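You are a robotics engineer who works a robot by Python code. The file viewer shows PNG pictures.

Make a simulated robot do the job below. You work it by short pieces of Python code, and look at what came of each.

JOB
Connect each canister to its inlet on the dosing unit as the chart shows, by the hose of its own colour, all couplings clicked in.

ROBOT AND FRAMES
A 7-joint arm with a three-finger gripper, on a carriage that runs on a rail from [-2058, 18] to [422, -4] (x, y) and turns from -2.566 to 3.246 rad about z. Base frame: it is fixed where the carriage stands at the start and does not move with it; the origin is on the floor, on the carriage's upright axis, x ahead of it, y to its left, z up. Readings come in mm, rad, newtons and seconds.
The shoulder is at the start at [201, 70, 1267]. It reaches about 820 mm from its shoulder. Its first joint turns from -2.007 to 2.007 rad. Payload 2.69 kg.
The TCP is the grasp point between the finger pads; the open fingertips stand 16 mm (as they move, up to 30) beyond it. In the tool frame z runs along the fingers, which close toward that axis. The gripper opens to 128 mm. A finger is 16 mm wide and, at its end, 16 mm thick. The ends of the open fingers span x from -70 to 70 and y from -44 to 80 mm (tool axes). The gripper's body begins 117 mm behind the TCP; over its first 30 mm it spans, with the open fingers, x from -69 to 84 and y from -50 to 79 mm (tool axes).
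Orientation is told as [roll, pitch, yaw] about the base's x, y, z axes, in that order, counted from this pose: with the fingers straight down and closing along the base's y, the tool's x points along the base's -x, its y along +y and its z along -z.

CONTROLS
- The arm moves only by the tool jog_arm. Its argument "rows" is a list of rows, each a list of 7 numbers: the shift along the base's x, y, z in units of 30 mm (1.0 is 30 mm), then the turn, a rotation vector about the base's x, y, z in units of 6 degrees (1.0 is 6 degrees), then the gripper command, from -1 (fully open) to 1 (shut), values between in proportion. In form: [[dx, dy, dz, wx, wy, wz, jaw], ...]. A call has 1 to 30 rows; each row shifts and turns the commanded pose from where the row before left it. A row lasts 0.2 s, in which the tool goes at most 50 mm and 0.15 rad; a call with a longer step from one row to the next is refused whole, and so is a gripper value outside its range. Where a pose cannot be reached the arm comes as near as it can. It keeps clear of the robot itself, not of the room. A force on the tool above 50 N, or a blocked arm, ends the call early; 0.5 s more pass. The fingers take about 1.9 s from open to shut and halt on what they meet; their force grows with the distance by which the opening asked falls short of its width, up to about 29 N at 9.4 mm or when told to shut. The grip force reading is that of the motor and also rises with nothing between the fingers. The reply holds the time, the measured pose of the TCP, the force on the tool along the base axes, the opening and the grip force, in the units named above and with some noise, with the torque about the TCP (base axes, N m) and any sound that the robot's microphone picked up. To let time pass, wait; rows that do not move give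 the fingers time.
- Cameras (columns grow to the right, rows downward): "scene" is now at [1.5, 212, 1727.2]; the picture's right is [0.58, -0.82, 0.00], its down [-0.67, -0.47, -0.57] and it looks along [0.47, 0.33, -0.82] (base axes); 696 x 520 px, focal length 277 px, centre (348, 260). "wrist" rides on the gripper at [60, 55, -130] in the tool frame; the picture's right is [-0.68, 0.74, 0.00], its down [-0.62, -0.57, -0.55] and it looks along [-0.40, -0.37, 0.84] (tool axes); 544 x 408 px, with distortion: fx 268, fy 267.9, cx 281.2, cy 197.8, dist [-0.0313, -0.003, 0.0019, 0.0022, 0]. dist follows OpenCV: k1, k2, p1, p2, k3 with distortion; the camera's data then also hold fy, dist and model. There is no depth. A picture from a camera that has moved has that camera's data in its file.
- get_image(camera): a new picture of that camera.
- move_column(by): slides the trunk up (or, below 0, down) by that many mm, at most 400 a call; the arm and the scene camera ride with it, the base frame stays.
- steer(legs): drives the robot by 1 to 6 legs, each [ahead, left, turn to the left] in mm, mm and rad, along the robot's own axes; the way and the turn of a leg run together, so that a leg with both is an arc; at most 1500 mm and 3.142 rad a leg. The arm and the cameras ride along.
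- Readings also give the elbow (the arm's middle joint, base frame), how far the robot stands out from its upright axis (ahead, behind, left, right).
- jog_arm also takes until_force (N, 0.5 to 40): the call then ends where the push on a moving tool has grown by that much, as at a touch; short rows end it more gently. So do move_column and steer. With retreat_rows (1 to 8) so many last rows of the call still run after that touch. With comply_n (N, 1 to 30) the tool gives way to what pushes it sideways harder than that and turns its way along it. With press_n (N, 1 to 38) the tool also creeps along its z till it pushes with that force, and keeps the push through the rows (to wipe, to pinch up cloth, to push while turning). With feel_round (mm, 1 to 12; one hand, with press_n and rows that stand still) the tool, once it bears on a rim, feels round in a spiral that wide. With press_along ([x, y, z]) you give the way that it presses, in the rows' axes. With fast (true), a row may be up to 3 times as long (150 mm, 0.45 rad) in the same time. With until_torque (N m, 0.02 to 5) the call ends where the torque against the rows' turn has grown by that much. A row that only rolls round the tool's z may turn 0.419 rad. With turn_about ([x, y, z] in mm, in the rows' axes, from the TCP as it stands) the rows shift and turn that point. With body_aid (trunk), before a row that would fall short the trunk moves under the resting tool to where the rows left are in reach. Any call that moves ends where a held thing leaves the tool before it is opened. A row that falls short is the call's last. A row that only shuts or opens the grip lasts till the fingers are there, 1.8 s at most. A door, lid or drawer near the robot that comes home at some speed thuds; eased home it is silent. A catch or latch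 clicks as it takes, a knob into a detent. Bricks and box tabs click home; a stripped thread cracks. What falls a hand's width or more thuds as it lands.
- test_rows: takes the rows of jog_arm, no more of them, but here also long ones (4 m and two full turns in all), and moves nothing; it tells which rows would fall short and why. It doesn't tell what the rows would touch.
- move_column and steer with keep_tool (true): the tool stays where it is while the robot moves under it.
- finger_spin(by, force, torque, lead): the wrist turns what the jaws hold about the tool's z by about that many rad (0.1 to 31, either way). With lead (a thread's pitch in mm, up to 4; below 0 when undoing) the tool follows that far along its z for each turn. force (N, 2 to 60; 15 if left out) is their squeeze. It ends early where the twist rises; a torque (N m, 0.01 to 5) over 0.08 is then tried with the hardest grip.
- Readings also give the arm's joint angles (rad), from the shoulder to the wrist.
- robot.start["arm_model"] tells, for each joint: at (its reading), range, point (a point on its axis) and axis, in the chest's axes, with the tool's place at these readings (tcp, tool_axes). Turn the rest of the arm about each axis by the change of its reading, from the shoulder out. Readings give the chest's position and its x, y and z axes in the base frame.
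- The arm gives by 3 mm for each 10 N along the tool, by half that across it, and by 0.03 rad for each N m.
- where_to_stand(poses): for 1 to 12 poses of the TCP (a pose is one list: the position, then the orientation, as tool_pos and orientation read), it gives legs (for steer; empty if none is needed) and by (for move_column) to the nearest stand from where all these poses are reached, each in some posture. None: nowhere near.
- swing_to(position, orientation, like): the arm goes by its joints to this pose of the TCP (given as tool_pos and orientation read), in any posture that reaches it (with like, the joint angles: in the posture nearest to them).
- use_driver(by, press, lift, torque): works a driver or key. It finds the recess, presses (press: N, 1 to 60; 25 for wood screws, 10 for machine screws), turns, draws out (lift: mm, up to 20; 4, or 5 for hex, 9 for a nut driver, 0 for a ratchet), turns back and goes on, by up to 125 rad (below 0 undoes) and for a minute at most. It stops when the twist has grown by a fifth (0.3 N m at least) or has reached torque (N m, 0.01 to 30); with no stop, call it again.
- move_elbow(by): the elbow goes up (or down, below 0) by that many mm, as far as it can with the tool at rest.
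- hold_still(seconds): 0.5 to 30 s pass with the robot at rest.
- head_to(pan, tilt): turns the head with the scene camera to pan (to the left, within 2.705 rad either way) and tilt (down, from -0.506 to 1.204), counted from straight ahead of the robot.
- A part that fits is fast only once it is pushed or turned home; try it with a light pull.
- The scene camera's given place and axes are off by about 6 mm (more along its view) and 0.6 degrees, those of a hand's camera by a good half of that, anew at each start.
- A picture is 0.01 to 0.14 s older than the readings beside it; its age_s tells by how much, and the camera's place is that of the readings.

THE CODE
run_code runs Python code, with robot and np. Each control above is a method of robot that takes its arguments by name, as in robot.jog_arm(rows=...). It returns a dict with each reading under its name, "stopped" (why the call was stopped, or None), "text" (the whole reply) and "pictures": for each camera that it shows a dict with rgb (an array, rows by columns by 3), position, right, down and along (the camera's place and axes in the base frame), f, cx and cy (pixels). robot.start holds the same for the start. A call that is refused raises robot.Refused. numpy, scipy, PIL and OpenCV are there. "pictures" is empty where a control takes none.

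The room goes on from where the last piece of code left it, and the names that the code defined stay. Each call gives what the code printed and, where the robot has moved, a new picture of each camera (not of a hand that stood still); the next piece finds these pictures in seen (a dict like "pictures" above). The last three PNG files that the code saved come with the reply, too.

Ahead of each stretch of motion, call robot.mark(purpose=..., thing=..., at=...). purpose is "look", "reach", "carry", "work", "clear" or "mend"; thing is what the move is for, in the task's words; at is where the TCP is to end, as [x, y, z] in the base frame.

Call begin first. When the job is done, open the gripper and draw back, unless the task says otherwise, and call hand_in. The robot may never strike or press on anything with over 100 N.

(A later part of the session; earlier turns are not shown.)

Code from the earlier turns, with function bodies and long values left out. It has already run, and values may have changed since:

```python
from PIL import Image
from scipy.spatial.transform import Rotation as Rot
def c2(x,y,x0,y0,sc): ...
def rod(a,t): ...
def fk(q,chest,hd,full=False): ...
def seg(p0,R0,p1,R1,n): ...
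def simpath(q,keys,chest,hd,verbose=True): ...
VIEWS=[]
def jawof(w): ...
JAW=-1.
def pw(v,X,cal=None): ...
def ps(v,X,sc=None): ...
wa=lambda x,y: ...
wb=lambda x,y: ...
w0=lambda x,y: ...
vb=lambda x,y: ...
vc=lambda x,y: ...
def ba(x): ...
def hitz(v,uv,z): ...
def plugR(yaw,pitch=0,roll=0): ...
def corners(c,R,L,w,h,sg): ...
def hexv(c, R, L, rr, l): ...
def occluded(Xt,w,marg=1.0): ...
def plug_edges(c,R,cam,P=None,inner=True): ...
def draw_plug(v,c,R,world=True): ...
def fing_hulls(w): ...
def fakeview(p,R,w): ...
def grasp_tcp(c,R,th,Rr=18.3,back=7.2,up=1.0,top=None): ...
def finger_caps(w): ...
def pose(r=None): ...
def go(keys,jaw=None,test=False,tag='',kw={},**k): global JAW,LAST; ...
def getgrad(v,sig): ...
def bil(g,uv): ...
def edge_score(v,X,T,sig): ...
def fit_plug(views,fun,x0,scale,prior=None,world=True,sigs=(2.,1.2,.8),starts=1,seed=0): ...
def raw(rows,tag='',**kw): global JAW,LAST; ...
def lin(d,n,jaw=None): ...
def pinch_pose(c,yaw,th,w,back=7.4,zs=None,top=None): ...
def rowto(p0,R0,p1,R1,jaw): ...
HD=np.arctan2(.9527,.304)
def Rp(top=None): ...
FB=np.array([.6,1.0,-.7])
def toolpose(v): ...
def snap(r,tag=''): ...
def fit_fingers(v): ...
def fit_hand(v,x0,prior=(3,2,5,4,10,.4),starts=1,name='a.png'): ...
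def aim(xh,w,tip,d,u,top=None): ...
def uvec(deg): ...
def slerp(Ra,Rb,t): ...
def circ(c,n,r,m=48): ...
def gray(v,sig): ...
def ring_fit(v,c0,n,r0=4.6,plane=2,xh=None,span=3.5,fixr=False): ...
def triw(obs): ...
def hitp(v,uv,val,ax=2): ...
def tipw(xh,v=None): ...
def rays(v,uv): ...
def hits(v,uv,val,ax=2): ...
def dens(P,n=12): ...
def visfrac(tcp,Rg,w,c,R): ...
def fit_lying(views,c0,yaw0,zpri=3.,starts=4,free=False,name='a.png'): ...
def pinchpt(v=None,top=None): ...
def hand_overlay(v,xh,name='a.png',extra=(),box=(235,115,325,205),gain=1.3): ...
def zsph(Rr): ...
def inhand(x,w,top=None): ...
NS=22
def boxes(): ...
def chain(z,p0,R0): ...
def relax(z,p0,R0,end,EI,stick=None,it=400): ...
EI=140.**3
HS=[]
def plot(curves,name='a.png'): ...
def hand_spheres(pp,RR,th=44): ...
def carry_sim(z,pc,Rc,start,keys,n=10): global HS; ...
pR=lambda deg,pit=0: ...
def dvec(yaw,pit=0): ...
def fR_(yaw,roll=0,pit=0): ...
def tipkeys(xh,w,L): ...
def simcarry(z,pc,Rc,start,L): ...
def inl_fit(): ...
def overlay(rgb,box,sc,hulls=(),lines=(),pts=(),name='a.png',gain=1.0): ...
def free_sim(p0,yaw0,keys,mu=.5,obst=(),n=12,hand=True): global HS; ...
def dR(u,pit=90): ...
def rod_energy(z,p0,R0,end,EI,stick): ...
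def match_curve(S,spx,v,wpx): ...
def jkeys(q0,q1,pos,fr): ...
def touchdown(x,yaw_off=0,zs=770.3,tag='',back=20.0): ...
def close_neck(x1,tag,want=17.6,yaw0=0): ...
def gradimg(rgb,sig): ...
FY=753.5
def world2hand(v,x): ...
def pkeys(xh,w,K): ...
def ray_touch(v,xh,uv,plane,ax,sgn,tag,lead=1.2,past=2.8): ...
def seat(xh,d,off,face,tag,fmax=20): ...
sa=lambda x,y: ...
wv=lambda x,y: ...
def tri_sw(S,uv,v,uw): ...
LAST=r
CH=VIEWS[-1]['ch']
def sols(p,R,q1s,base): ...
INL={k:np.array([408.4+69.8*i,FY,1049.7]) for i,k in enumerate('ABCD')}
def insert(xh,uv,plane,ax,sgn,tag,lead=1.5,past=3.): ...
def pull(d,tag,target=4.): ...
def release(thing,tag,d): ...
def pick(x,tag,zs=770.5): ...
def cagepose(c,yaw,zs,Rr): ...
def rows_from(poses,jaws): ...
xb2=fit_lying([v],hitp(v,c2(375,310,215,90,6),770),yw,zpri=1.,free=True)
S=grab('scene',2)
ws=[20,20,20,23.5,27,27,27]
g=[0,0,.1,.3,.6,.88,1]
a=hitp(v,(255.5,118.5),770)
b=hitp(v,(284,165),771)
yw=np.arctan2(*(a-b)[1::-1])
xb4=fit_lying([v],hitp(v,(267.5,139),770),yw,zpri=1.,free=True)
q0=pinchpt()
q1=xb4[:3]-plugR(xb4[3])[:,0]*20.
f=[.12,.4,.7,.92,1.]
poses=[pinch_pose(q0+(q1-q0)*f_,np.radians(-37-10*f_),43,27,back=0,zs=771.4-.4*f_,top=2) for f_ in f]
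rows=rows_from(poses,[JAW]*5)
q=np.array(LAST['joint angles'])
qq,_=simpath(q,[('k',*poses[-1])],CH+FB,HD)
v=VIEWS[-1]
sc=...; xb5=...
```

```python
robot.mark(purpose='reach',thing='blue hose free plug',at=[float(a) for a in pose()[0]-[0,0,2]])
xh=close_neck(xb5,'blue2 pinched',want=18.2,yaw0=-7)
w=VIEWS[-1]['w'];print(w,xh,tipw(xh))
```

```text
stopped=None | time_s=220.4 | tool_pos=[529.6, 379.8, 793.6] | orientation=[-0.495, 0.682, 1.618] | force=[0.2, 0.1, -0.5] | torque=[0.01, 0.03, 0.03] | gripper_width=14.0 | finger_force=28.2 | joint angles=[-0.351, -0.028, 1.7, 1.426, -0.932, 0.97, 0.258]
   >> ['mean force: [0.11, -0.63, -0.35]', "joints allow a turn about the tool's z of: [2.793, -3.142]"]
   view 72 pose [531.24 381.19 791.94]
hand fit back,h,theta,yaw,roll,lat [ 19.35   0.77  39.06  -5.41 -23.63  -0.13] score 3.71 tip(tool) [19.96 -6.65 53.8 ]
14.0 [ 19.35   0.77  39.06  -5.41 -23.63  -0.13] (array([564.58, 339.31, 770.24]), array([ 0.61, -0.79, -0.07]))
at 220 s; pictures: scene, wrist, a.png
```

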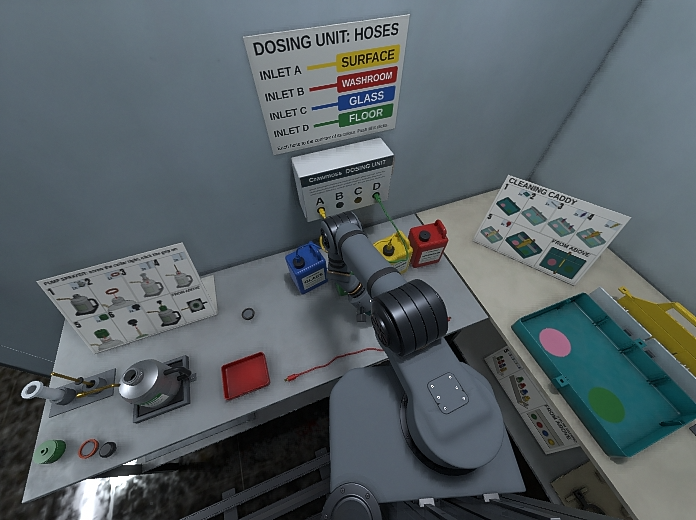

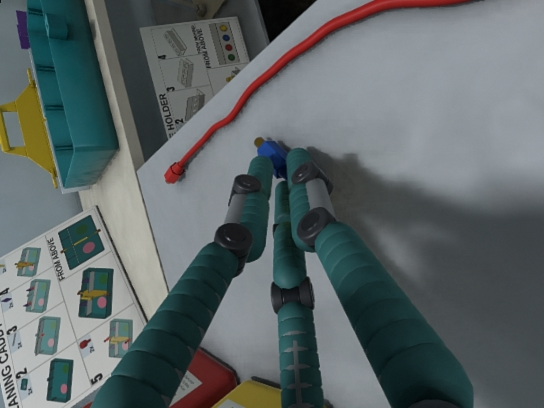

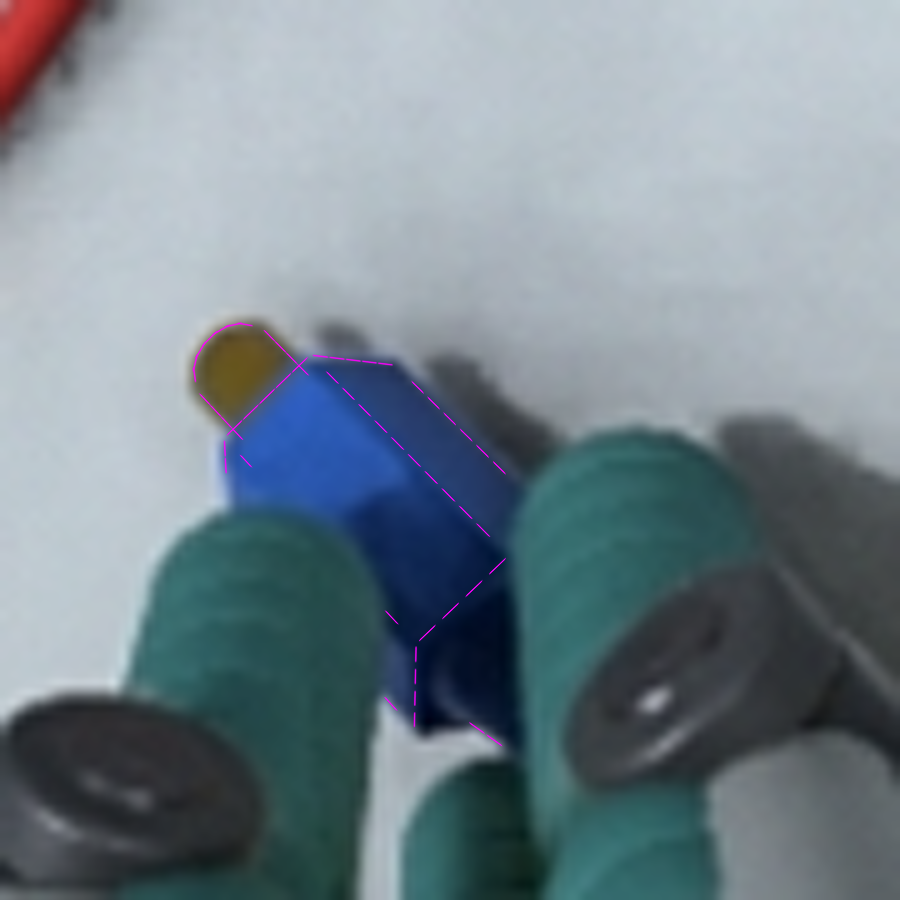

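```python
print(VIEWS[-1].keys())
for i,vv in enumerate(VIEWS):
    if i<12 or i>56: continue
    p,R=toolpose(vv)
    print(i,vv.get('tag'),p.round(),'z',R[:,2].round(2),np.round(vv.get('q',[0]),2) if vv.get('q') is not None else '',vv['w'])
print(INL,FY)
```

```text
dict_keys(['position', 'right', 'down', 'along', 'f', 'cx', 'cy', 'fy', 'dist', 'model', 'age_s', 'rgb', 'tp', 'tR', 'tag', 'w', 'q', 'ch', 'hd', 'fkp', 'g'])
12 ycap pull2 [584. 589. 972.] z [ 0.38 -0.02 -0.92] [-0.35  0.21  0.96  1.74 -0.99  0.63  2.54] 22.1
13 ycap open [586. 588. 972.] z [ 0.39 -0.02 -0.92] [-0.35  0.21  0.96  1.74 -0.99  0.65  2.53] 35.7
14 yfar high [881. 413. 961.] z [ 0.48 -0.55 -0.68] [ 0.24  0.03  1.33  1.2  -1.27  1.31 -0.51] 35.7
15 yfar hover [881. 413. 844.] z [ 0.48 -0.55 -0.68] [ 0.26  0.    1.32  1.21 -1.26  1.31 -0.5 ] 35.7
16 yfar low [914. 380. 800.] z [ 0.45 -0.57 -0.68] [ 0.31  0.04  1.48  1.05 -1.28  1.29 -0.52] 25.7
17 yfar touch [914. 381. 794.] z [ 0.45 -0.57 -0.68] [ 0.31  0.04  1.51  1.01 -1.28  1.3  -0.53] 25.7
18 yfar pinched [916. 379. 793.] z [ 0.45 -0.58 -0.68] [ 0.32  0.04  1.52  1.   -1.28  1.31 -0.54] 14.3
19 A mid [ 725.  510. 1079.] z [ 0.72  0.29 -0.63] [ 0.14 -0.3   0.22  2.43 -1.86  0.86 -1.  ] 14.3
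20 A 40 [ 398.  666. 1066.] z [ 0.33  0.68 -0.65] [-0.25 -0.5   0.37  2.21 -1.85  0.74 -1.17] 14.3
21 A 10 [ 399.  694. 1068.] z [ 0.32  0.68 -0.65] [-0.26 -0.44  0.42  2.09 -1.8   0.69 -1.26] 14.3
22 A in [ 399.  704. 1068.] z [ 0.32  0.68 -0.66] [-0.27 -0.42  0.44  2.05 -1.77  0.67 -1.3 ] 14.3
23 A shift [ 397.  704. 1070.] z [ 0.32  0.69 -0.65] [-0.27 -0.42  0.44  2.05 -1.77  0.68 -1.31] 14.3
24 A press [ 399.  718. 1069.] z [ 0.36  0.57 -0.74] [-0.38 -0.24  0.5   1.79 -1.27  0.72 -1.9 ] 13.8
25 A pull [ 398.  718. 1070.] z [ 0.36  0.57 -0.74] [-0.37 -0.25  0.49  1.8  -1.28  0.72 -1.88] 13.8
26 A pull2 [ 397.  717. 1070.] z [ 0.35  0.58 -0.74] [-0.37 -0.25  0.49  1.82 -1.3   0.71 -1.86] 13.8
27 A open [ 393.  704. 1082.] z [ 0.35  0.57 -0.74] [-0.38 -0.26  0.44  1.84 -1.26  0.74 -1.91] 29.9
28 gnear front [190. 426. 871.] z [-0.73  0.07 -0.68] [-0.93  0.91  1.    2.4   1.37  0.94 -2.17] 29.9
29 gnear hover [216. 529. 813.] z [-0.73  0.07 -0.68] [-0.73  0.63  1.21  1.92  1.19  0.96 -1.81] 27.1
30 gnear touch [208. 531. 793.] z [-0.73  0.06 -0.68] [-0.74  0.61  1.28  1.85  1.21  0.96 -1.81] 27.1
31 gnear pinched [208. 532. 791.] z [-0.73  0.06 -0.68] [-0.74  0.61  1.29  1.84  1.21  0.96 -1.81] 13.2
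32 gcap 40 [ 412.  594. 1030.] z [ 0.65 -0.21 -0.73] [-0.72  0.14  0.92  1.14 -1.21  1.89  0.18] 13.1
33 gcap 9 [407. 597. 998.] z [ 0.67 -0.23 -0.71] [-0.72  0.12  1.03  1.08 -1.22  1.9   0.21] 13.1
34 gcap touch [411. 595. 988.] z [ 0.66 -0.23 -0.71] [-0.72  0.13  1.04  1.11 -1.2   1.85  0.25] 13.1
35 gcap in [410. 595. 982.] z [ 0.67 -0.23 -0.71] [-0.72  0.13  1.06  1.1  -1.2   1.84  0.27] 13.1
36 gcap push [409. 596. 977.] z [ 0.67 -0.23 -0.71] [-0.72  0.12  1.07  1.1  -1.2   1.83  0.28] 13.1
37 gcap pull [409. 596. 978.] z [ 0.66 -0.23 -0.71] [-0.72  0.12  1.06  1.1  -1.18  1.82  0.27] 13.1
38 gcap pull [410. 596. 977.] z [ 0.66 -0.23 -0.72] [-0.71  0.13  1.05  1.11 -1.18  1.82  0.27] 13.1
39 gcap clear [ 367.  610. 1024.] z [ 0.66 -0.23 -0.71] [-0.71  0.05  1.13  0.74 -1.39  2.24 -0.06] 27.3
40 g up [ 366.  611. 1145.] z [ 0.66 -0.23 -0.71] [-0.72  0.06  1.13  0.74 -1.39  2.24 -0.07] 27.3
41 g unhook [ 380.  454. 1136.] z [ 0.18  0.1  -0.98] [-0.47 -0.13  0.07  2.41 -0.54  0.76 -0.9 ] 27.3
42 gfar hover [636. 466. 821.] z [ 0.61  0.41 -0.68] [ 0.69 -1.38  1.62  1.91 -2.37  1.12  0.68] 27.3
43 gfar touch [652. 474. 793.] z [ 0.6   0.42 -0.68] [ 0.72 -1.33  1.71  1.78 -2.44  1.13  0.63] 27.3
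44 gfar pinched [654. 474. 791.] z [ 0.6   0.42 -0.68] [ 0.72 -1.33  1.71  1.78 -2.45  1.13  0.62] 14.3
45 D 35 [ 604.  667. 1068.] z [ 0.45  0.71 -0.54] [ 0.52 -1.01  0.88  2.11 -2.61  1.04 -0.75] 14.3
46 D 9 [ 603.  692. 1060.] z [ 0.45  0.68 -0.57] [ 0.44 -0.9   0.91  2.   -2.51  0.94 -0.83] 14.3
47 D touch [ 602.  701. 1062.] z [ 0.45  0.68 -0.57] [ 0.42 -0.88  0.91  1.97 -2.49  0.91 -0.86] 14.3
48 D in [ 603.  707. 1063.] z [ 0.46  0.68 -0.57] [ 0.4  -0.86  0.92  1.94 -2.46  0.9  -0.88] 14.3
49 D push [ 602.  713. 1061.] z [ 0.47  0.67 -0.58] [ 0.37 -0.81  0.92  1.9  -2.41  0.86 -0.92] 14.3
50 D pull [ 602.  714. 1063.] z [ 0.46  0.68 -0.57] [ 0.39 -0.83  0.92  1.92 -2.45  0.88 -0.9 ] 14.3
51 D pull [ 602.  713. 1063.] z [ 0.46  0.69 -0.57] [ 0.4  -0.85  0.92  1.92 -2.47  0.89 -0.89] 14.3
52 D pull [ 602.  715. 1064.] z [ 0.46  0.69 -0.56] [ 0.41 -0.86  0.92  1.93 -2.48  0.9  -0.88] 14.3
53 D open [ 592.  699. 1073.] z [ 0.45  0.68 -0.57] [ 0.41 -0.89  0.87  2.   -2.46  0.91 -0.87] 27.3
54 b way [ 378.  406. 1134.] z [ 0.03 -0.78 -0.63] [-0.28 -0.16  0.82  1.59 -0.58  1.98 -2.13] 27.3
55 bnear hover [288. 372. 814.] z [-0.73  0.06 -0.68] [-0.53  0.85  1.7   2.03  1.47  0.79 -2.64] 27.3
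56 bnear touch [273. 370. 794.] z [-0.73  0.07 -0.68] [-0.57  0.86  1.77  1.96  1.5   0.82 -2.64] 27.3
{'A': array([ 408.4,  753.5, 1049.7]), 'B': array([ 478.2,  753.5, 1049.7]), 'C': array([ 548. ,  753.5, 1049.7]), 'D': array([ 617.8,  753.5, 1049.7])} 753.5
at 220 s; pictures: none, as the robot has not moved
```

```python
v64=VIEWS[64]
ypx=[(185,246),(165,237),(140,232),(110,235),(80,243),(52,249),(42,235),(28,195),(15,155),(2,118)]
ys=[c2(*a,270,180,5) for a in [(280,200),(297,240),(265,280),(248,320),(262,370),(300,400),(370,410),(440,392),(520,332)]]
S0=S
match_curve(S,ys,v64,ypx)
v66=VIEWS[66]
gpx=[(58,408),(66,360),(78,320),(88,285),(80,260),(60,248),(30,250),(12,275),(0,300)]
gs=[c2(*a,270,180,5) for a in [(600,190),(640,270),(665,330),(675,390),(650,425),(570,435),(520,408),(480,395)]]
match_curve(S,gs,v66,gpx)
match_curve(S,[c2(*a,270,180,5) for a in [(440,392),(520,332),(570,310),(600,285)]],v66,[(0,379),(30,366),(70,355),(100,345),(125,330)])
```

```text
[326. 220.] [([411.0, 705.0, 1047.0], 0.3)]
[329. 228.] [([400.0, 628.0, 1090.0], 0.0)]
[323. 236.] [([372.0, 606.0, 1089.0], 0.5)]
[319. 244.] [([354.0, 589.0, 1077.0], 1.6)]
[322. 254.] [([354.0, 565.0, 1057.0], 0.8)]
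[330. 260.] [([370.0, 545.0, 1042.0], 0.9)]
[344. 262.] [([410.0, 529.0, 1033.0], 12.1)]
[358. 258.] [([455.0, 525.0, 1034.0], 16.1)]
[374. 246.] [([515.0, 540.0, 1049.0], 0.2)]
[390. 218.] [([626.0, 649.0, 1029.0], 3.0)]
[398. 234.] [([632.0, 591.0, 1003.0], 2.6)]
[403. 246.] [([634.0, 551.0, 982.0], 0.4), ([605.0, 514.0, 1040.0], 1.4)]
[405. 258.] [([617.0, 504.0, 982.0], 0.5), ([600.0, 483.0, 1017.0], 1.4)]
[400. 265.] [([582.0, 477.0, 995.0], 1.9)]
[384. 267.] [([533.0, 492.0, 989.0], 0.6), ([519.0, 471.0, 1026.0], 0.6)]
[374. 261.] [([506.0, 513.0, 1007.0], 0.2)]
[366. 259.] [([482.0, 524.0, 1019.0], 0.8)]
[358. 258.] [([451.0, 516.0, 1047.0], 29.3)]
[374. 246.] [([515.0, 539.0, 1050.0], 14.2)]
[384. 242.] [([554.0, 548.0, 1044.0], 0.3)]
[390. 237.] [([592.0, 577.0, 1020.0], 0.1)]
at 220 s; pictures: none, as the robot has not moved
```

```python
YL=np.array([(411,705,1047),(405,660,1070),(400,628,1090),(372,606,1089),(354,589,1077),(354,565,1057),(370,545,1042),(410,529,1033),(455,525,1034),(515,540,1049),(554,548,1044),(592,577,1020),(601,587,985),(601,587,940)],float)
GL=np.array([(618,705,1047),(626,649,1029),(632,591,1003),(634,551,982),(617,504,982),(582,477,995),(533,487,1000),(506,513,1007),(482,524,1019),(450,555,1030),(432,582,1000),(429,588,940)],float)
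def resamp(P,ds):
    s=np.r_[0,np.cumsum(np.linalg.norm(np.diff(P,axis=0),axis=1))];t=np.arange(0,s[-1],ds);return np.stack([np.interp(t,s,P[:,i]) for i in range(3)],1)
OB=[(p_,15.) for p_ in np.vstack([resamp(YL,10),resamp(GL,10)])]
def carry_sim2(z,pc,Rc,start,L,n=14,ob=OB):
    global HS
    pp,RR=start;out=[]
    for t,*o in L:
        R1=fR_(*o);p1=np.array(t,float)-R1[:,0]*48
        m=max(4,int(np.linalg.norm(p1-pp)/n+Rot.from_matrix(R1@RR.T).magnitude()/.12))
        for a,b in seg(pp,RR,p1,R1,m):
            HS=hand_spheres(a,b)+list(ob);z=relax(z,pc,Rc,(a,b),EI,it=100)
        pp,RR=a,b;z=relax(z,pc,Rc,(a,b),EI,it=400);out.append(chain(z,pc,Rc)[0])
    HS=list(ob);z=relax(z,pc,Rc,(pp,RR),EI,it=1500);out.append(chain(z,pc,Rc)[0]);HS=[];return z,out
def init_chain(pc,end,Pg):
    # frame at cap: x up; choose its spin so that the hose is untwisted now
    Pg=resamp(np.array(Pg,float),1.);Pg=Pg[np.linspace(0,len(Pg)-1,NS+1).astype(int)]
    R=plugR(0,-np.pi/2);z=[];R0=R
    for d in list(np.diff(Pg,axis=0))+[end[1][:,0]]:
        d=d/np.linalg.norm(d);dl=R.T@d;ax=np.cross([1,0,0],dl);rv=ax/(np.linalg.norm(ax)+1e-9)*np.arccos(np.clip(dl[0],-1,1));z.append(rv);R=R@Rot.from_rotvec(rv).as_matrix()
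    tw=Rot.from_matrix(R.T@end[1]).as_rotvec()[0];Q=rod([1.,0,0],tw)
    return (np.array(z)@Q).ravel(),R0@Q
t0,d0=tipw(xh);st=(t0-d0*48,fR_(-52,0,4));pcB=np.array([281,657,973.])
z0,RcB=init_chain(pcB,st,[pcB,(307,652,1016),(341,640,1029),(374,610,1020),(405,575,980),(435,535,900),(470,480,810),(505,425,775),st[0]])
HS=list(OB);z0=relax(z0,pcB,RcB,st,EI,it=800);P0=chain(z0,pcB,RcB)[0];HS=[]
L=[((450,345,815),-25,0),((390,380,950),5,-10),((430,470,1110),40,-25),((515,600,1150),72,-33),((548,690,1105),90,-35),((548,720,1049),90,-35)]
z1,out=carry_sim2(z0,pcB,RcB,st,L)
cols=[(200,200,255),(150,150,255),(100,100,255),(0,180,255),(0,120,200),(255,0,255),(0,0,160)]
plot([(YL,(230,190,0),2),(GL,(0,160,0),2),(P0,(0,0,0),1)]+[(P,c,2 if i==6 else 1) for i,(P,c) in enumerate(zip(out,cols))])
keys=tipkeys(xh,w,L)
q=np.array(LAST['joint angles'])
for k in keys:
    q,_=simpath(q,[('k',*k)],CH+FB,HD);P=fk(q,CH+FB,HD,True)[2];print('      sh',P[2].round(),'el',P[3].round(),'wr',P[5].round())
go(keys,test=True,step=40)
```

```text
k          [-0.67 -0.26  1.6   1.67 -0.92  0.92  0.38] err 0.000 rot 28 trav 1.1
      sh [ 363.  202. 1287.] el [ 198.  436. 1245.] wr [ 195.  440. 1009.]
  k          [-0.81 -0.4   1.12  2.12 -1.02  0.94  0.14] err 0.000 rot 32 trav 1.6
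      sh [ 343.  192. 1287.] el [ 128.  362. 1381.] wr [ 119.  369. 1145.]
  k          [-0.62 -0.63  0.5   2.51 -1.32  1.16 -0.49] err 0.000 rot 38 trav 2.6
      sh [ 371.  205. 1287.] el [ 234.  305. 1522.] wr [ 182.  344. 1295.]
  k          [ 0.2  -1.2   0.38  2.51 -1.9   1.1  -0.8 ] err 0.000 rot 33 trav 2.6
      sh [ 495.  193. 1287.] el [ 407.  298. 1542.] wr [ 348.  369. 1325.]
  k          [ 0.55 -1.17  0.63  2.33 -2.62  0.98 -0.65] err 0.000 rot 18 trav 1.8
      sh [ 538.  158. 1287.] el [ 478.  345. 1499.] wr [ 454.  419. 1277.]
  k          [ 0.55 -1.14  0.86  2.17 -2.71  1.04 -0.6 ] err 0.000 rot 0 trav 0.6
      sh [ 538.  158. 1287.] el [ 471.  389. 1448.] wr [ 454.  449. 1221.]
27 rows; every row is in reach
at 220 s; pictures: scene, wrist, a.png
```

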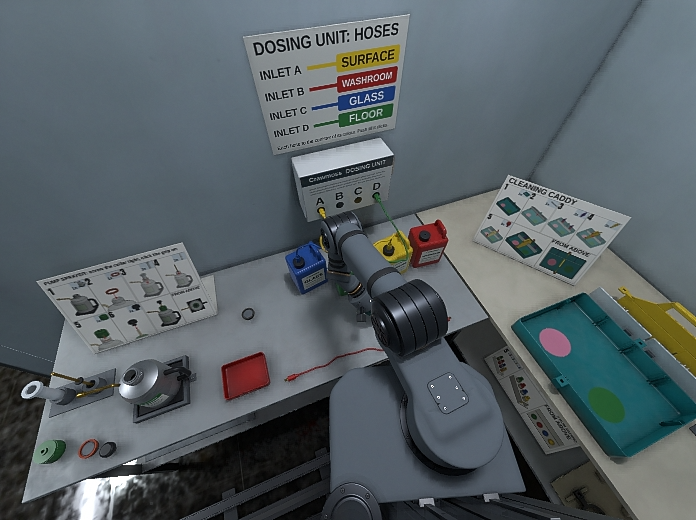

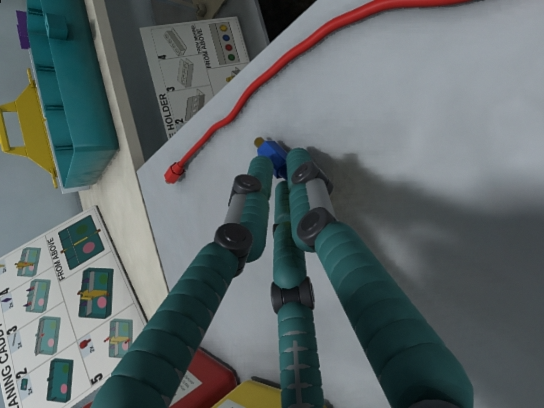

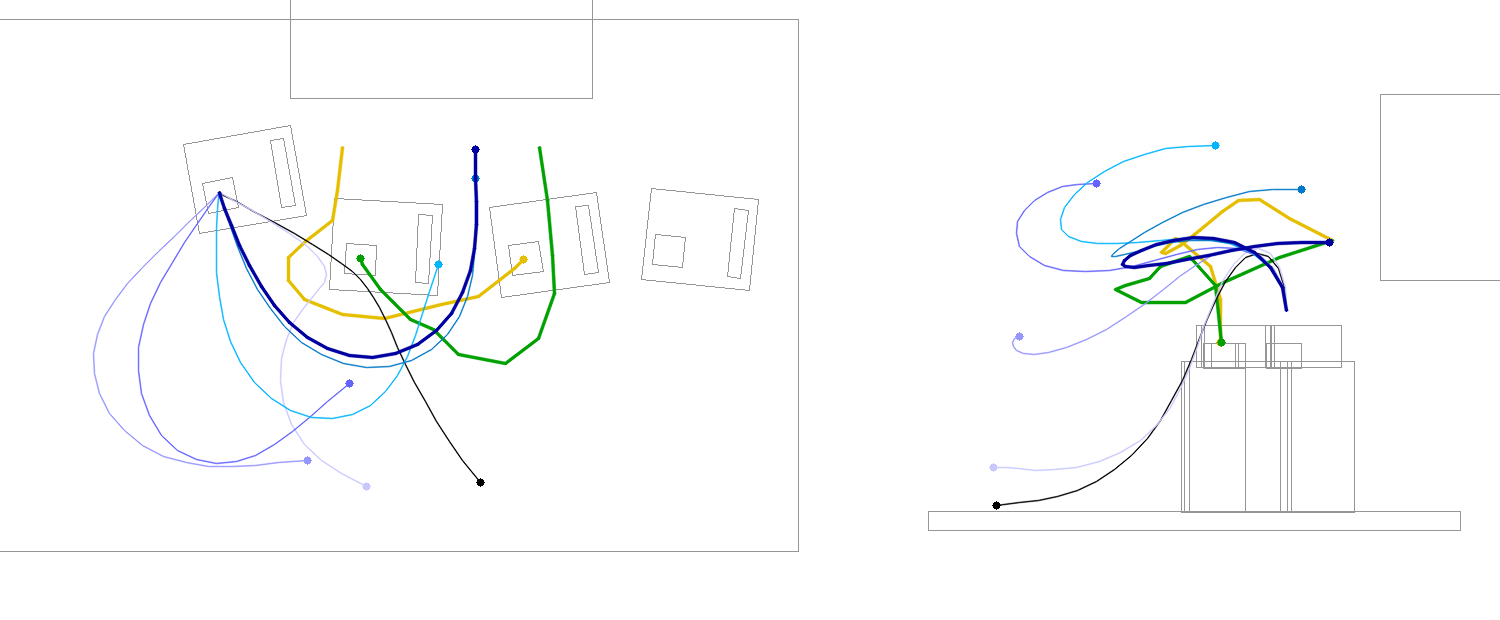

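```python
L=[((455,350,820),-25,0),((400,385,950),5,-10),((435,475,1105),40,-25)]
keys=tipkeys(xh,w,L)
robot.mark(purpose='carry',thing='blue hose free plug to inlet C',at=[float(a) for a in tipkeys(xh,w,[((548,744,1049),90,-35)])[0][0]])
r=go(keys,step=34,corner=90,tag='C way')
```

```text
stopped=None | time_s=224.4 | tool_pos=[388.8, 442.1, 1122.5] | orientation=[0.036, 0.924, -2.65] | force=[0.5, -1.1, -0.3] | torque=[0.02, 0.01, 0.02] | gripper_width=13.7 | finger_force=28.9 | joint angles=[-0.682, -0.503, 0.522, 2.536, -1.393, 1.127, -0.428]
   >> ["joints allow a turn about the tool's z of: [4.363, -2.443]"]
   view 73 err [ 0.89 -0.84 -0.58] [0.09 0.04 0.01] read-cam [-0.72 -1.88  1.46]
at 224 s; pictures: scene, wrist
```

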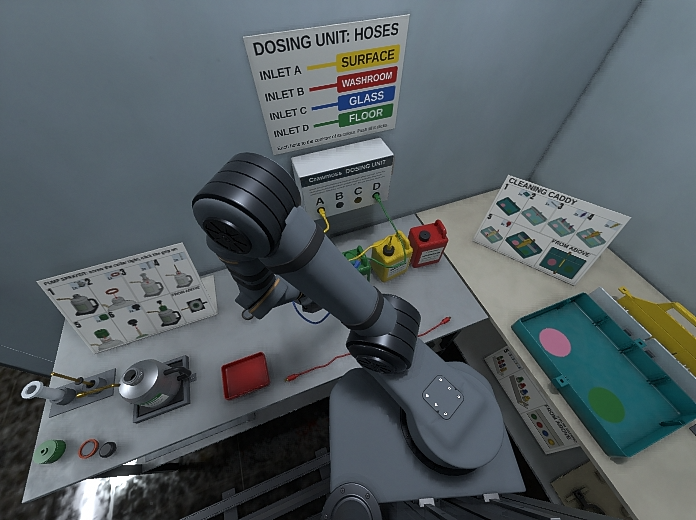

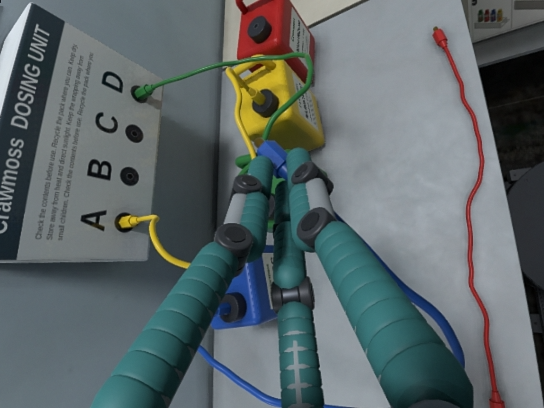

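```python
v=VIEWS[-1];w=v['w']
xh=fit_hand(v,xh,prior=(.8,.8,4,4,10,.4),name=None)
L=[((515,600,1140),72,-33),((548,690,1100),90,-35),((548,722,1048),90,-35)]
keys=tipkeys(xh,w,L)
r=go(keys,step=30,corner=70,tag='C 30')
v=VIEWS[-1]
xh=fit_hand(v,xh,prior=(.6,.6,4,4,10,.4),name='a.png');print(tipw(xh))
uC,cC,_=ring_fit(v,[548,753.3,1047],[0,1,0],r0=5.,plane=1,xh=xh,span=7,fixr=True)
t1=tipw(xh)[0];ey=np.array([0,1.,0])
u=uC.astype(int);overlay(v['rgb'],(u[0]-30,u[1]-30,u[0]+30,u[1]+30),12,[],[pw(v,circ(cC,ey,5.)[0]),pw(v,circ(t1,ey,3.35)[0])],name='b.png',gain=2.0)
```

```text
hand fit back,h,theta,yaw,roll,lat [ 19.41   0.81  39.15  -6.45 -31.27  -0.17] score 4.03 tip(tool) [20.5  -6.01 53.69]
stopped=None | time_s=227.5 | tool_pos=[537.1, 666.5, 1064.4] | orientation=[0.332, 0.924, -1.524] | force=[0.4, -0.9, -0.8] | torque=[-0.01, 0.02, -0.01] | gripper_width=13.7 | finger_force=29.7 | joint angles=[0.661, -1.264, 0.883, 2.07, -2.644, 0.958, -0.651]
   >> ["joints allow a turn about the tool's z of: [4.712, -2.443]"]
   view 74 err [-1.99  0.06  1.84] [-0.13  0.06  0.07] read-cam [ 0.37 -0.59 -0.67]
hand fit back,h,theta,yaw,roll,lat [ 19.27   0.47  39.24  -2.36 -29.46  -0.35] score 3.51 tip(tool) [18.92 -8.46 53.94]
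(array([ 543.69,  721.8 , 1047.83]), array([-0.06,  1.  , -0.04]))
ring [ 546.99  753.3  1047.12] r 4.96 score 12.2 vis 1.00
at 227 s; pictures: scene, wrist, a.png, b.png
```

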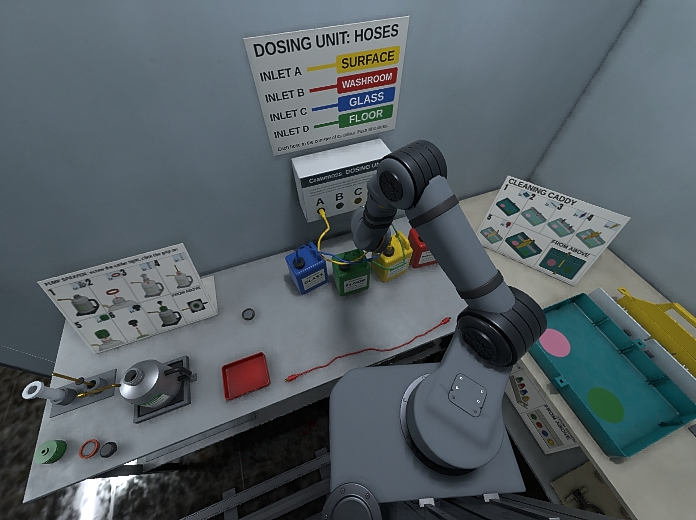

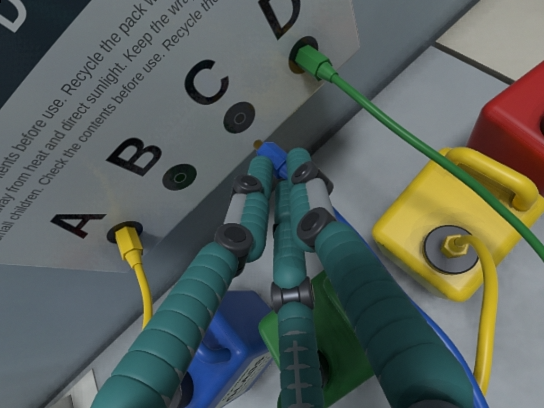

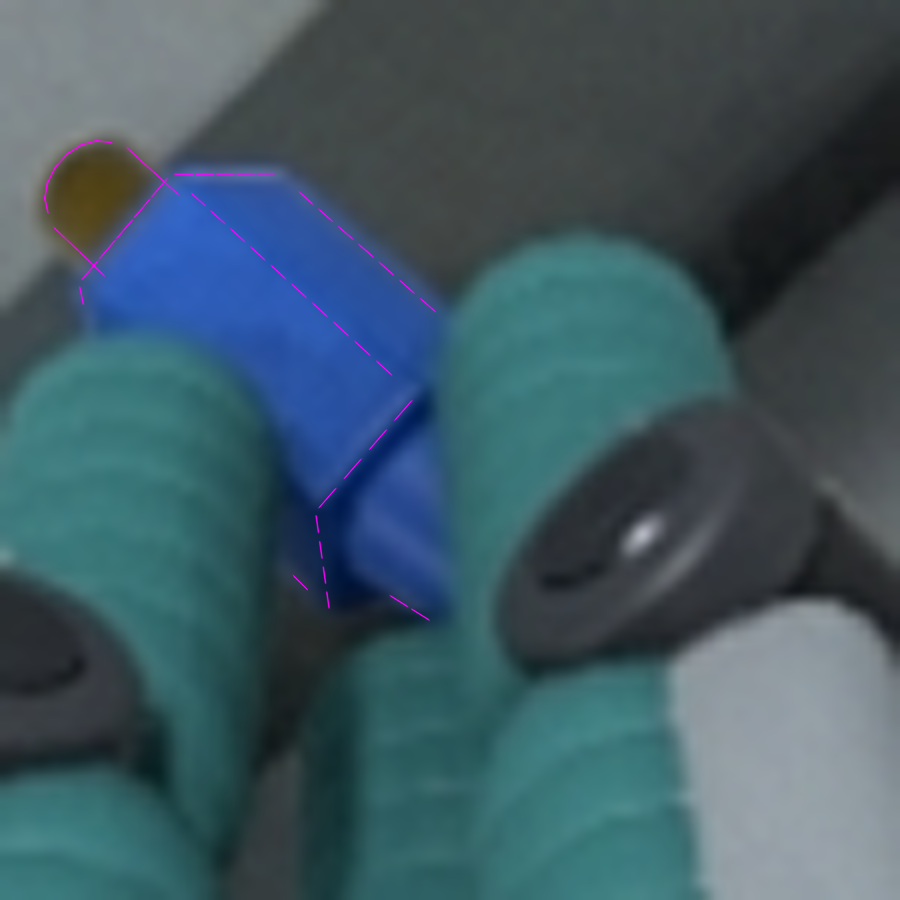

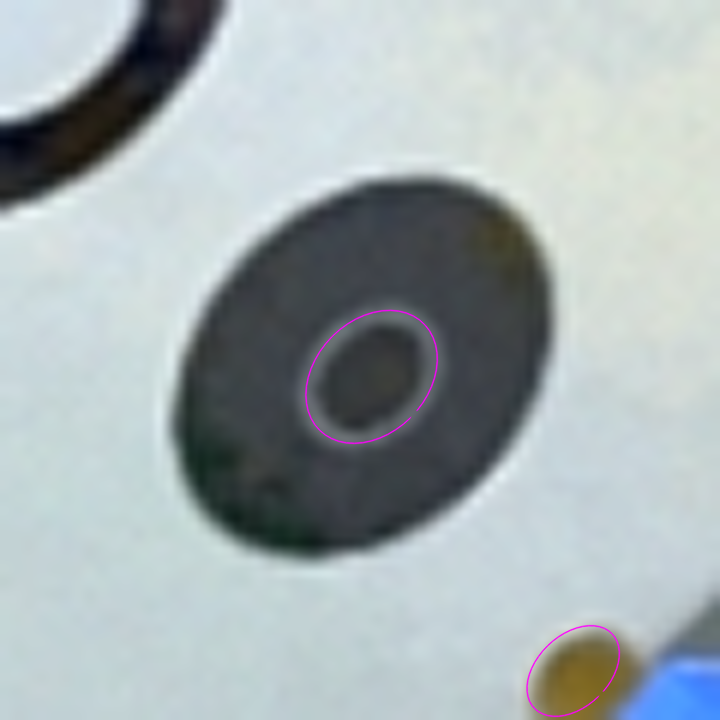

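```python
keys=tipkeys(xh,w,[(cC-[0,9.5,0],90,-35)])
r=go(keys,step=9,tag='C 9')
v=VIEWS[-1];w=v['w']
xh=fit_hand(v,xh,prior=(.6,.6,4,4,10,.4),name='a.png',starts=2);print(tipw(xh))
uC,cC2,_=ring_fit(v,cC,[0,1,0],r0=5.,plane=1,xh=xh,span=4,fixr=True)
t1=tipw(xh)[0]
u=uC.astype(int);overlay(v['rgb'],(u[0]-30,u[1]-30,u[0]+30,u[1]+30),12,[],[pw(v,circ(cC2,ey,5.)[0]),pw(v,circ(t1,ey,3.35)[0])],name='b.png',gain=2.0)
```

```text
stopped=None | time_s=229.2 | tool_pos=[535.7, 686.7, 1061.7] | orientation=[0.333, 0.968, -1.58] | force=[0.0, -0.3, -0.1] | torque=[-0.01, 0.0, 0.0] | gripper_width=13.7 | finger_force=28.5 | joint angles=[0.602, -1.22, 0.942, 1.986, -2.58, 0.997, -0.672]
   >> ["joints allow a turn about the tool's z of: [5.061, -2.443]"]
   view 75 err [-1.73 -0.36  0.16] [0.19 0.05 0.12] read-cam [ 0.75 -1.88 -0.53]
hand fit back,h,theta,yaw,roll,lat [ 19.38   0.26  40.2   -1.94 -22.01  -0.71] score 3.68 tip(tool) [19.35 -8.66 53.69]
(array([ 544.87,  743.62, 1047.91]), array([-0.02,  1.  ,  0.01]))
ring [ 546.96  753.3  1047.32] r 5.05 score 14.8 vis 1.00
at 229 s; pictures: scene, wrist, a.png, b.png
```

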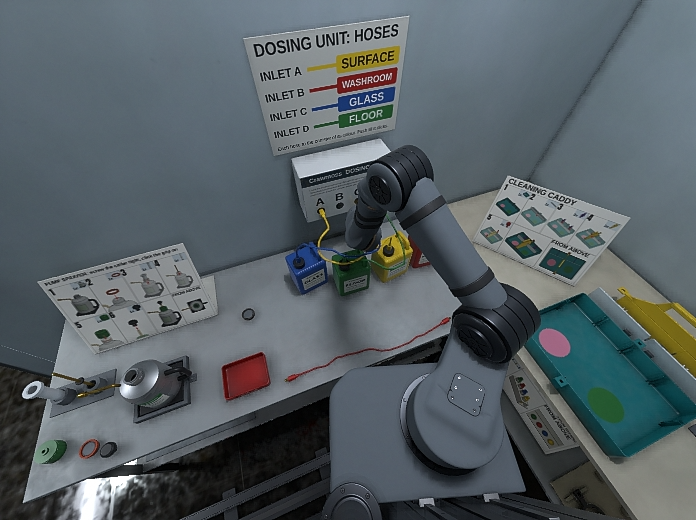

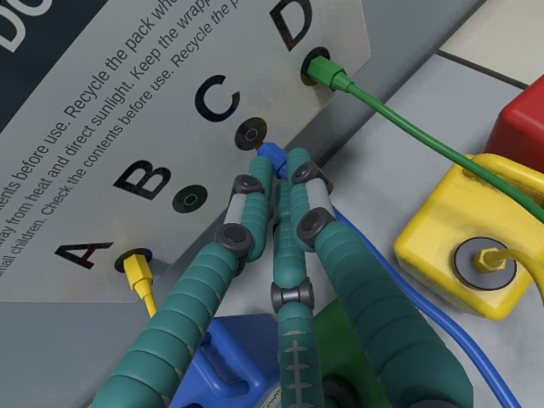

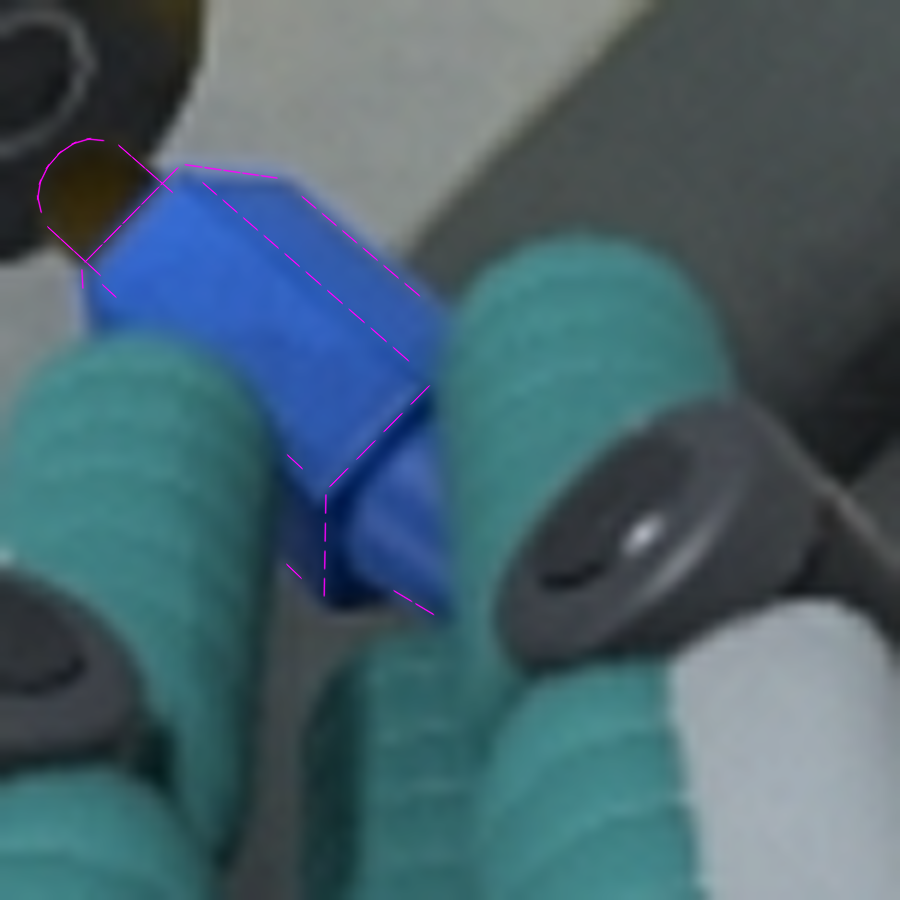

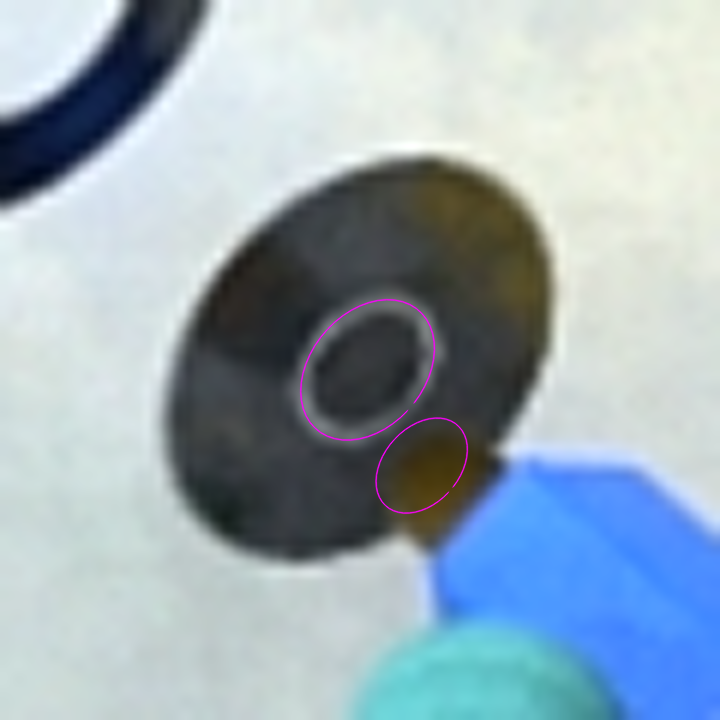

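```python
xh=np.array([19.27,0.47,39.4,-2.4,-29.46,-0.35])
robot.mark(purpose='work',thing='blue hose plug into inlet C',at=[float(a) for a in pose()[0]+[2,22,0]])
ok,c3=insert(xh,uC,753.3,1,1,'C')
print(ok,c3)
```

```text
tip [ 545.09  743.5  1047.57] -> [ 546.92  751.8  1048.78] -> [ 547.06  756.3  1044.38]
stopped=stopped in row 13: the force on the tool changed by as much as was asked; the commanded pose now lies on the row's line, as far along as the tool got | time_s=232.4 | tool_pos=[538.9, 697.9, 1061.1] | orientation=[0.332, 0.971, -1.581] | force=[0.8, -0.4, 1.0] | torque=[0.04, -0.03, -0.02] | gripper_width=13.7 | finger_force=28.8 | joint angles=[0.59, -1.185, 0.955, 1.946, -2.578, 0.969, -0.688]
   >> ["joints allow a turn about the tool's z of: [5.411, -2.443]", "stopped in row 13: the force on the tool changed by as much as was asked; the commanded pose now lies on the row's line, as far along as the tool got"]
   view 76 pose [ 539.23  699.35 1060.92]
tip now [ 549.38  754.25 1046.17]
ring [ 547.44  754.25 1044.18] r 5.07 score 17.2 vis 0.38
offset [-1.94  0.   -1.99]
too far off
False [ 547.44  754.25 1044.18]
at 232 s; pictures: scene, wrist, b.png
```

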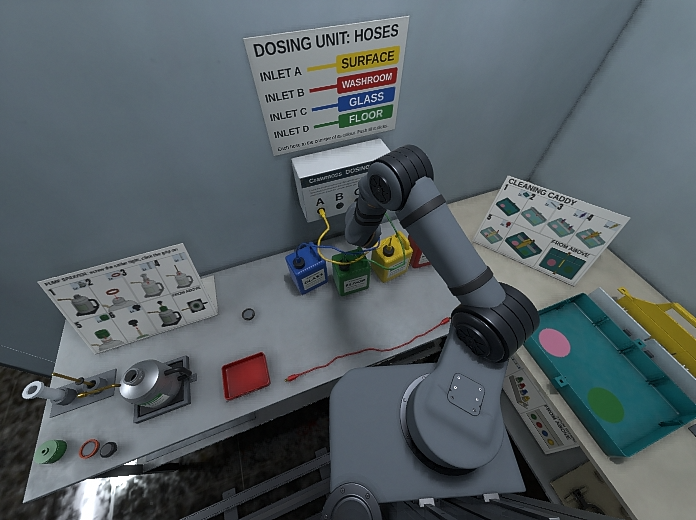

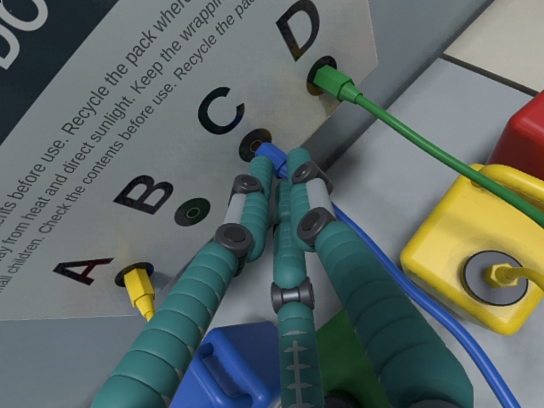

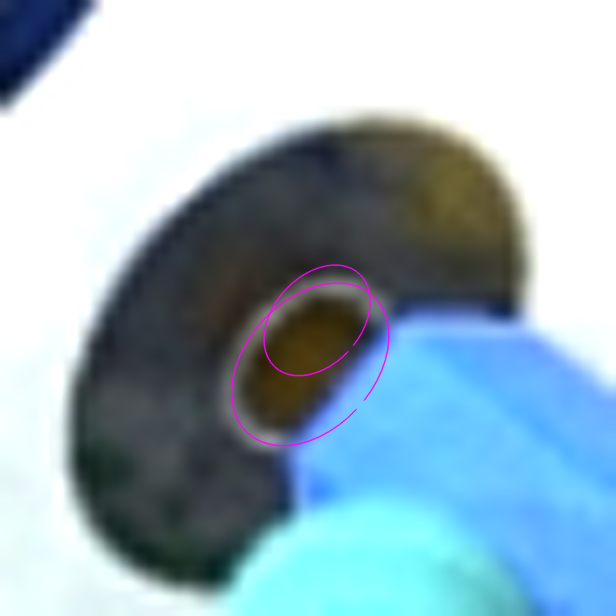

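```python
v=VIEWS[-1]
xh2=fit_hand(v,xh,prior=(.6,.6,4,4,10,.4),name=None,starts=2);print(tipw(xh2))
ims=[]
for vv in (VIEWS[75],v):
    ims.append(np.array(Image.fromarray(np.clip(vv['rgb'][122:182,232:292].astype(float)*1.8,0,255).astype(np.uint8)).resize((720,720),Image.BICUBIC)))
Image.fromarray(np.hstack(ims)).save('a.png')
u3=pw(v,c3)[0]
for y in (750,751,752,753):print(y,hitp(v,u3,y,1),hitp(VIEWS[75],uC,y,1))
```

```text
hand fit back,h,theta,yaw,roll,lat [19.49  0.05 40.17 -1.7  -1.38 -0.81] score 3.24 tip(tool) [19.22 -8.66 53.93]
(array([ 549.23,  754.47, 1046.26]), array([-0.02,  1.  ,  0.01]))
750 [ 547.4   750.   1048.69] [ 546.86  750.   1050.55]
751 [ 547.41  751.   1047.63] [ 546.89  751.   1049.57]
752 [ 547.42  752.   1046.57] [ 546.92  752.   1048.59]
753 [ 547.43  753.   1045.5 ] [ 546.95  753.   1047.61]
at 232 s; pictures: a.png
```

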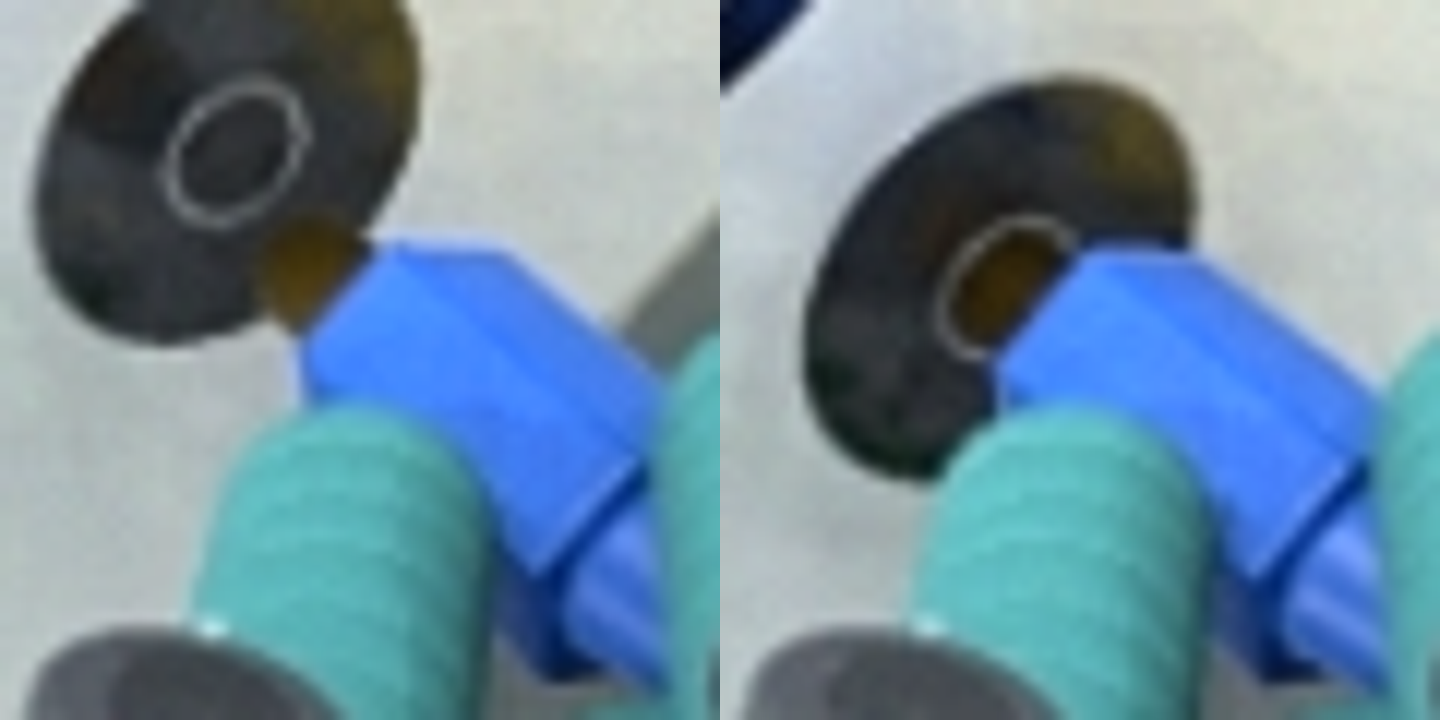

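```python
dY=np.array([0,1.,0])
ok=seat(xh,dY,np.array([-.8,0,.4]),np.array([547.4,752,1046.6]),'C');print('snap',ok)
if ok: pull(dY,'C');print(tipw(xh))
```

```text
stopped=stopped in row 8: the force on the tool changed by as much as was asked; the commanded pose now lies on the row's line, as far along as the tool got | time_s=234.5 | tool_pos=[539.0, 701.9, 1062.7] | orientation=[0.338, 0.966, -1.58] | force=[0.3, -2.4, 1.0] | torque=[0.01, 0.02, 0.0] | gripper_width=13.7 | finger_force=28.5 | joint angles=[0.578, -1.169, 0.956, 1.932, -2.562, 0.955, -0.702]
   >> ["joints allow a turn about the tool's z of: [5.411, -2.443]", "stopped in row 8: the force on the tool changed by as much as was asked; the commanded pose now lies on the row's line, as far along as the tool got"]
   view 77 pose [ 539.61  703.75 1060.76]
depth 6.5
stopped=None | time_s=237.1 | tool_pos=[538.3, 707.0, 1061.8] | orientation=[0.336, 0.951, -1.59] | force=[-1.0, -17.7, 3.4] | torque=[-0.25, 0.03, -0.25] | gripper_width=13.7 | finger_force=28.6 | joint angles=[0.541, -1.122, 0.96, 1.895, -2.515, 0.913, -0.735]
   >> ["joints allow a turn about the tool's z of: [5.411, -2.269]", 'heard: snap']
   view 78 pose [ 539.7   709.48 1059.51]
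depth 11.9
snap True
stopped=None | time_s=238.2 | tool_pos=[538.0, 706.5, 1061.4] | orientation=[0.336, 0.968, -1.581] | force=[0.7, 2.0, 1.7] | torque=[0.12, -0.03, -0.05] | gripper_width=13.7 | finger_force=28.8 | joint angles=[0.565, -1.155, 0.962, 1.913, -2.553, 0.949, -0.709]
   >> ['mean force: [0.46, 1.22, 2.36]', "joints allow a turn about the tool's z of: [5.411, -2.443]"]
   view 79 pose [ 537.99  708.51 1061.27]
stopped=None | time_s=239.3 | tool_pos=[537.1, 707.6, 1061.8] | orientation=[0.335, 0.97, -1.582] | force=[-0.2, 2.9, 2.7] | torque=[0.13, -0.01, -0.02] | gripper_width=13.7 | finger_force=29.0 | joint angles=[0.569, -1.157, 0.962, 1.913, -2.559, 0.949, -0.707]
   >> ['mean force: [-0.21, 2.6, 2.81]', "joints allow a turn about the tool's z of: [5.411, -2.443]"]
   view 80 pose [ 538.34  708.74 1061.51]
(array([ 548.67,  763.62, 1046.84]), array([-0.  ,  1.  ,  0.01]))
at 239 s; pictures: scene, wrist
```

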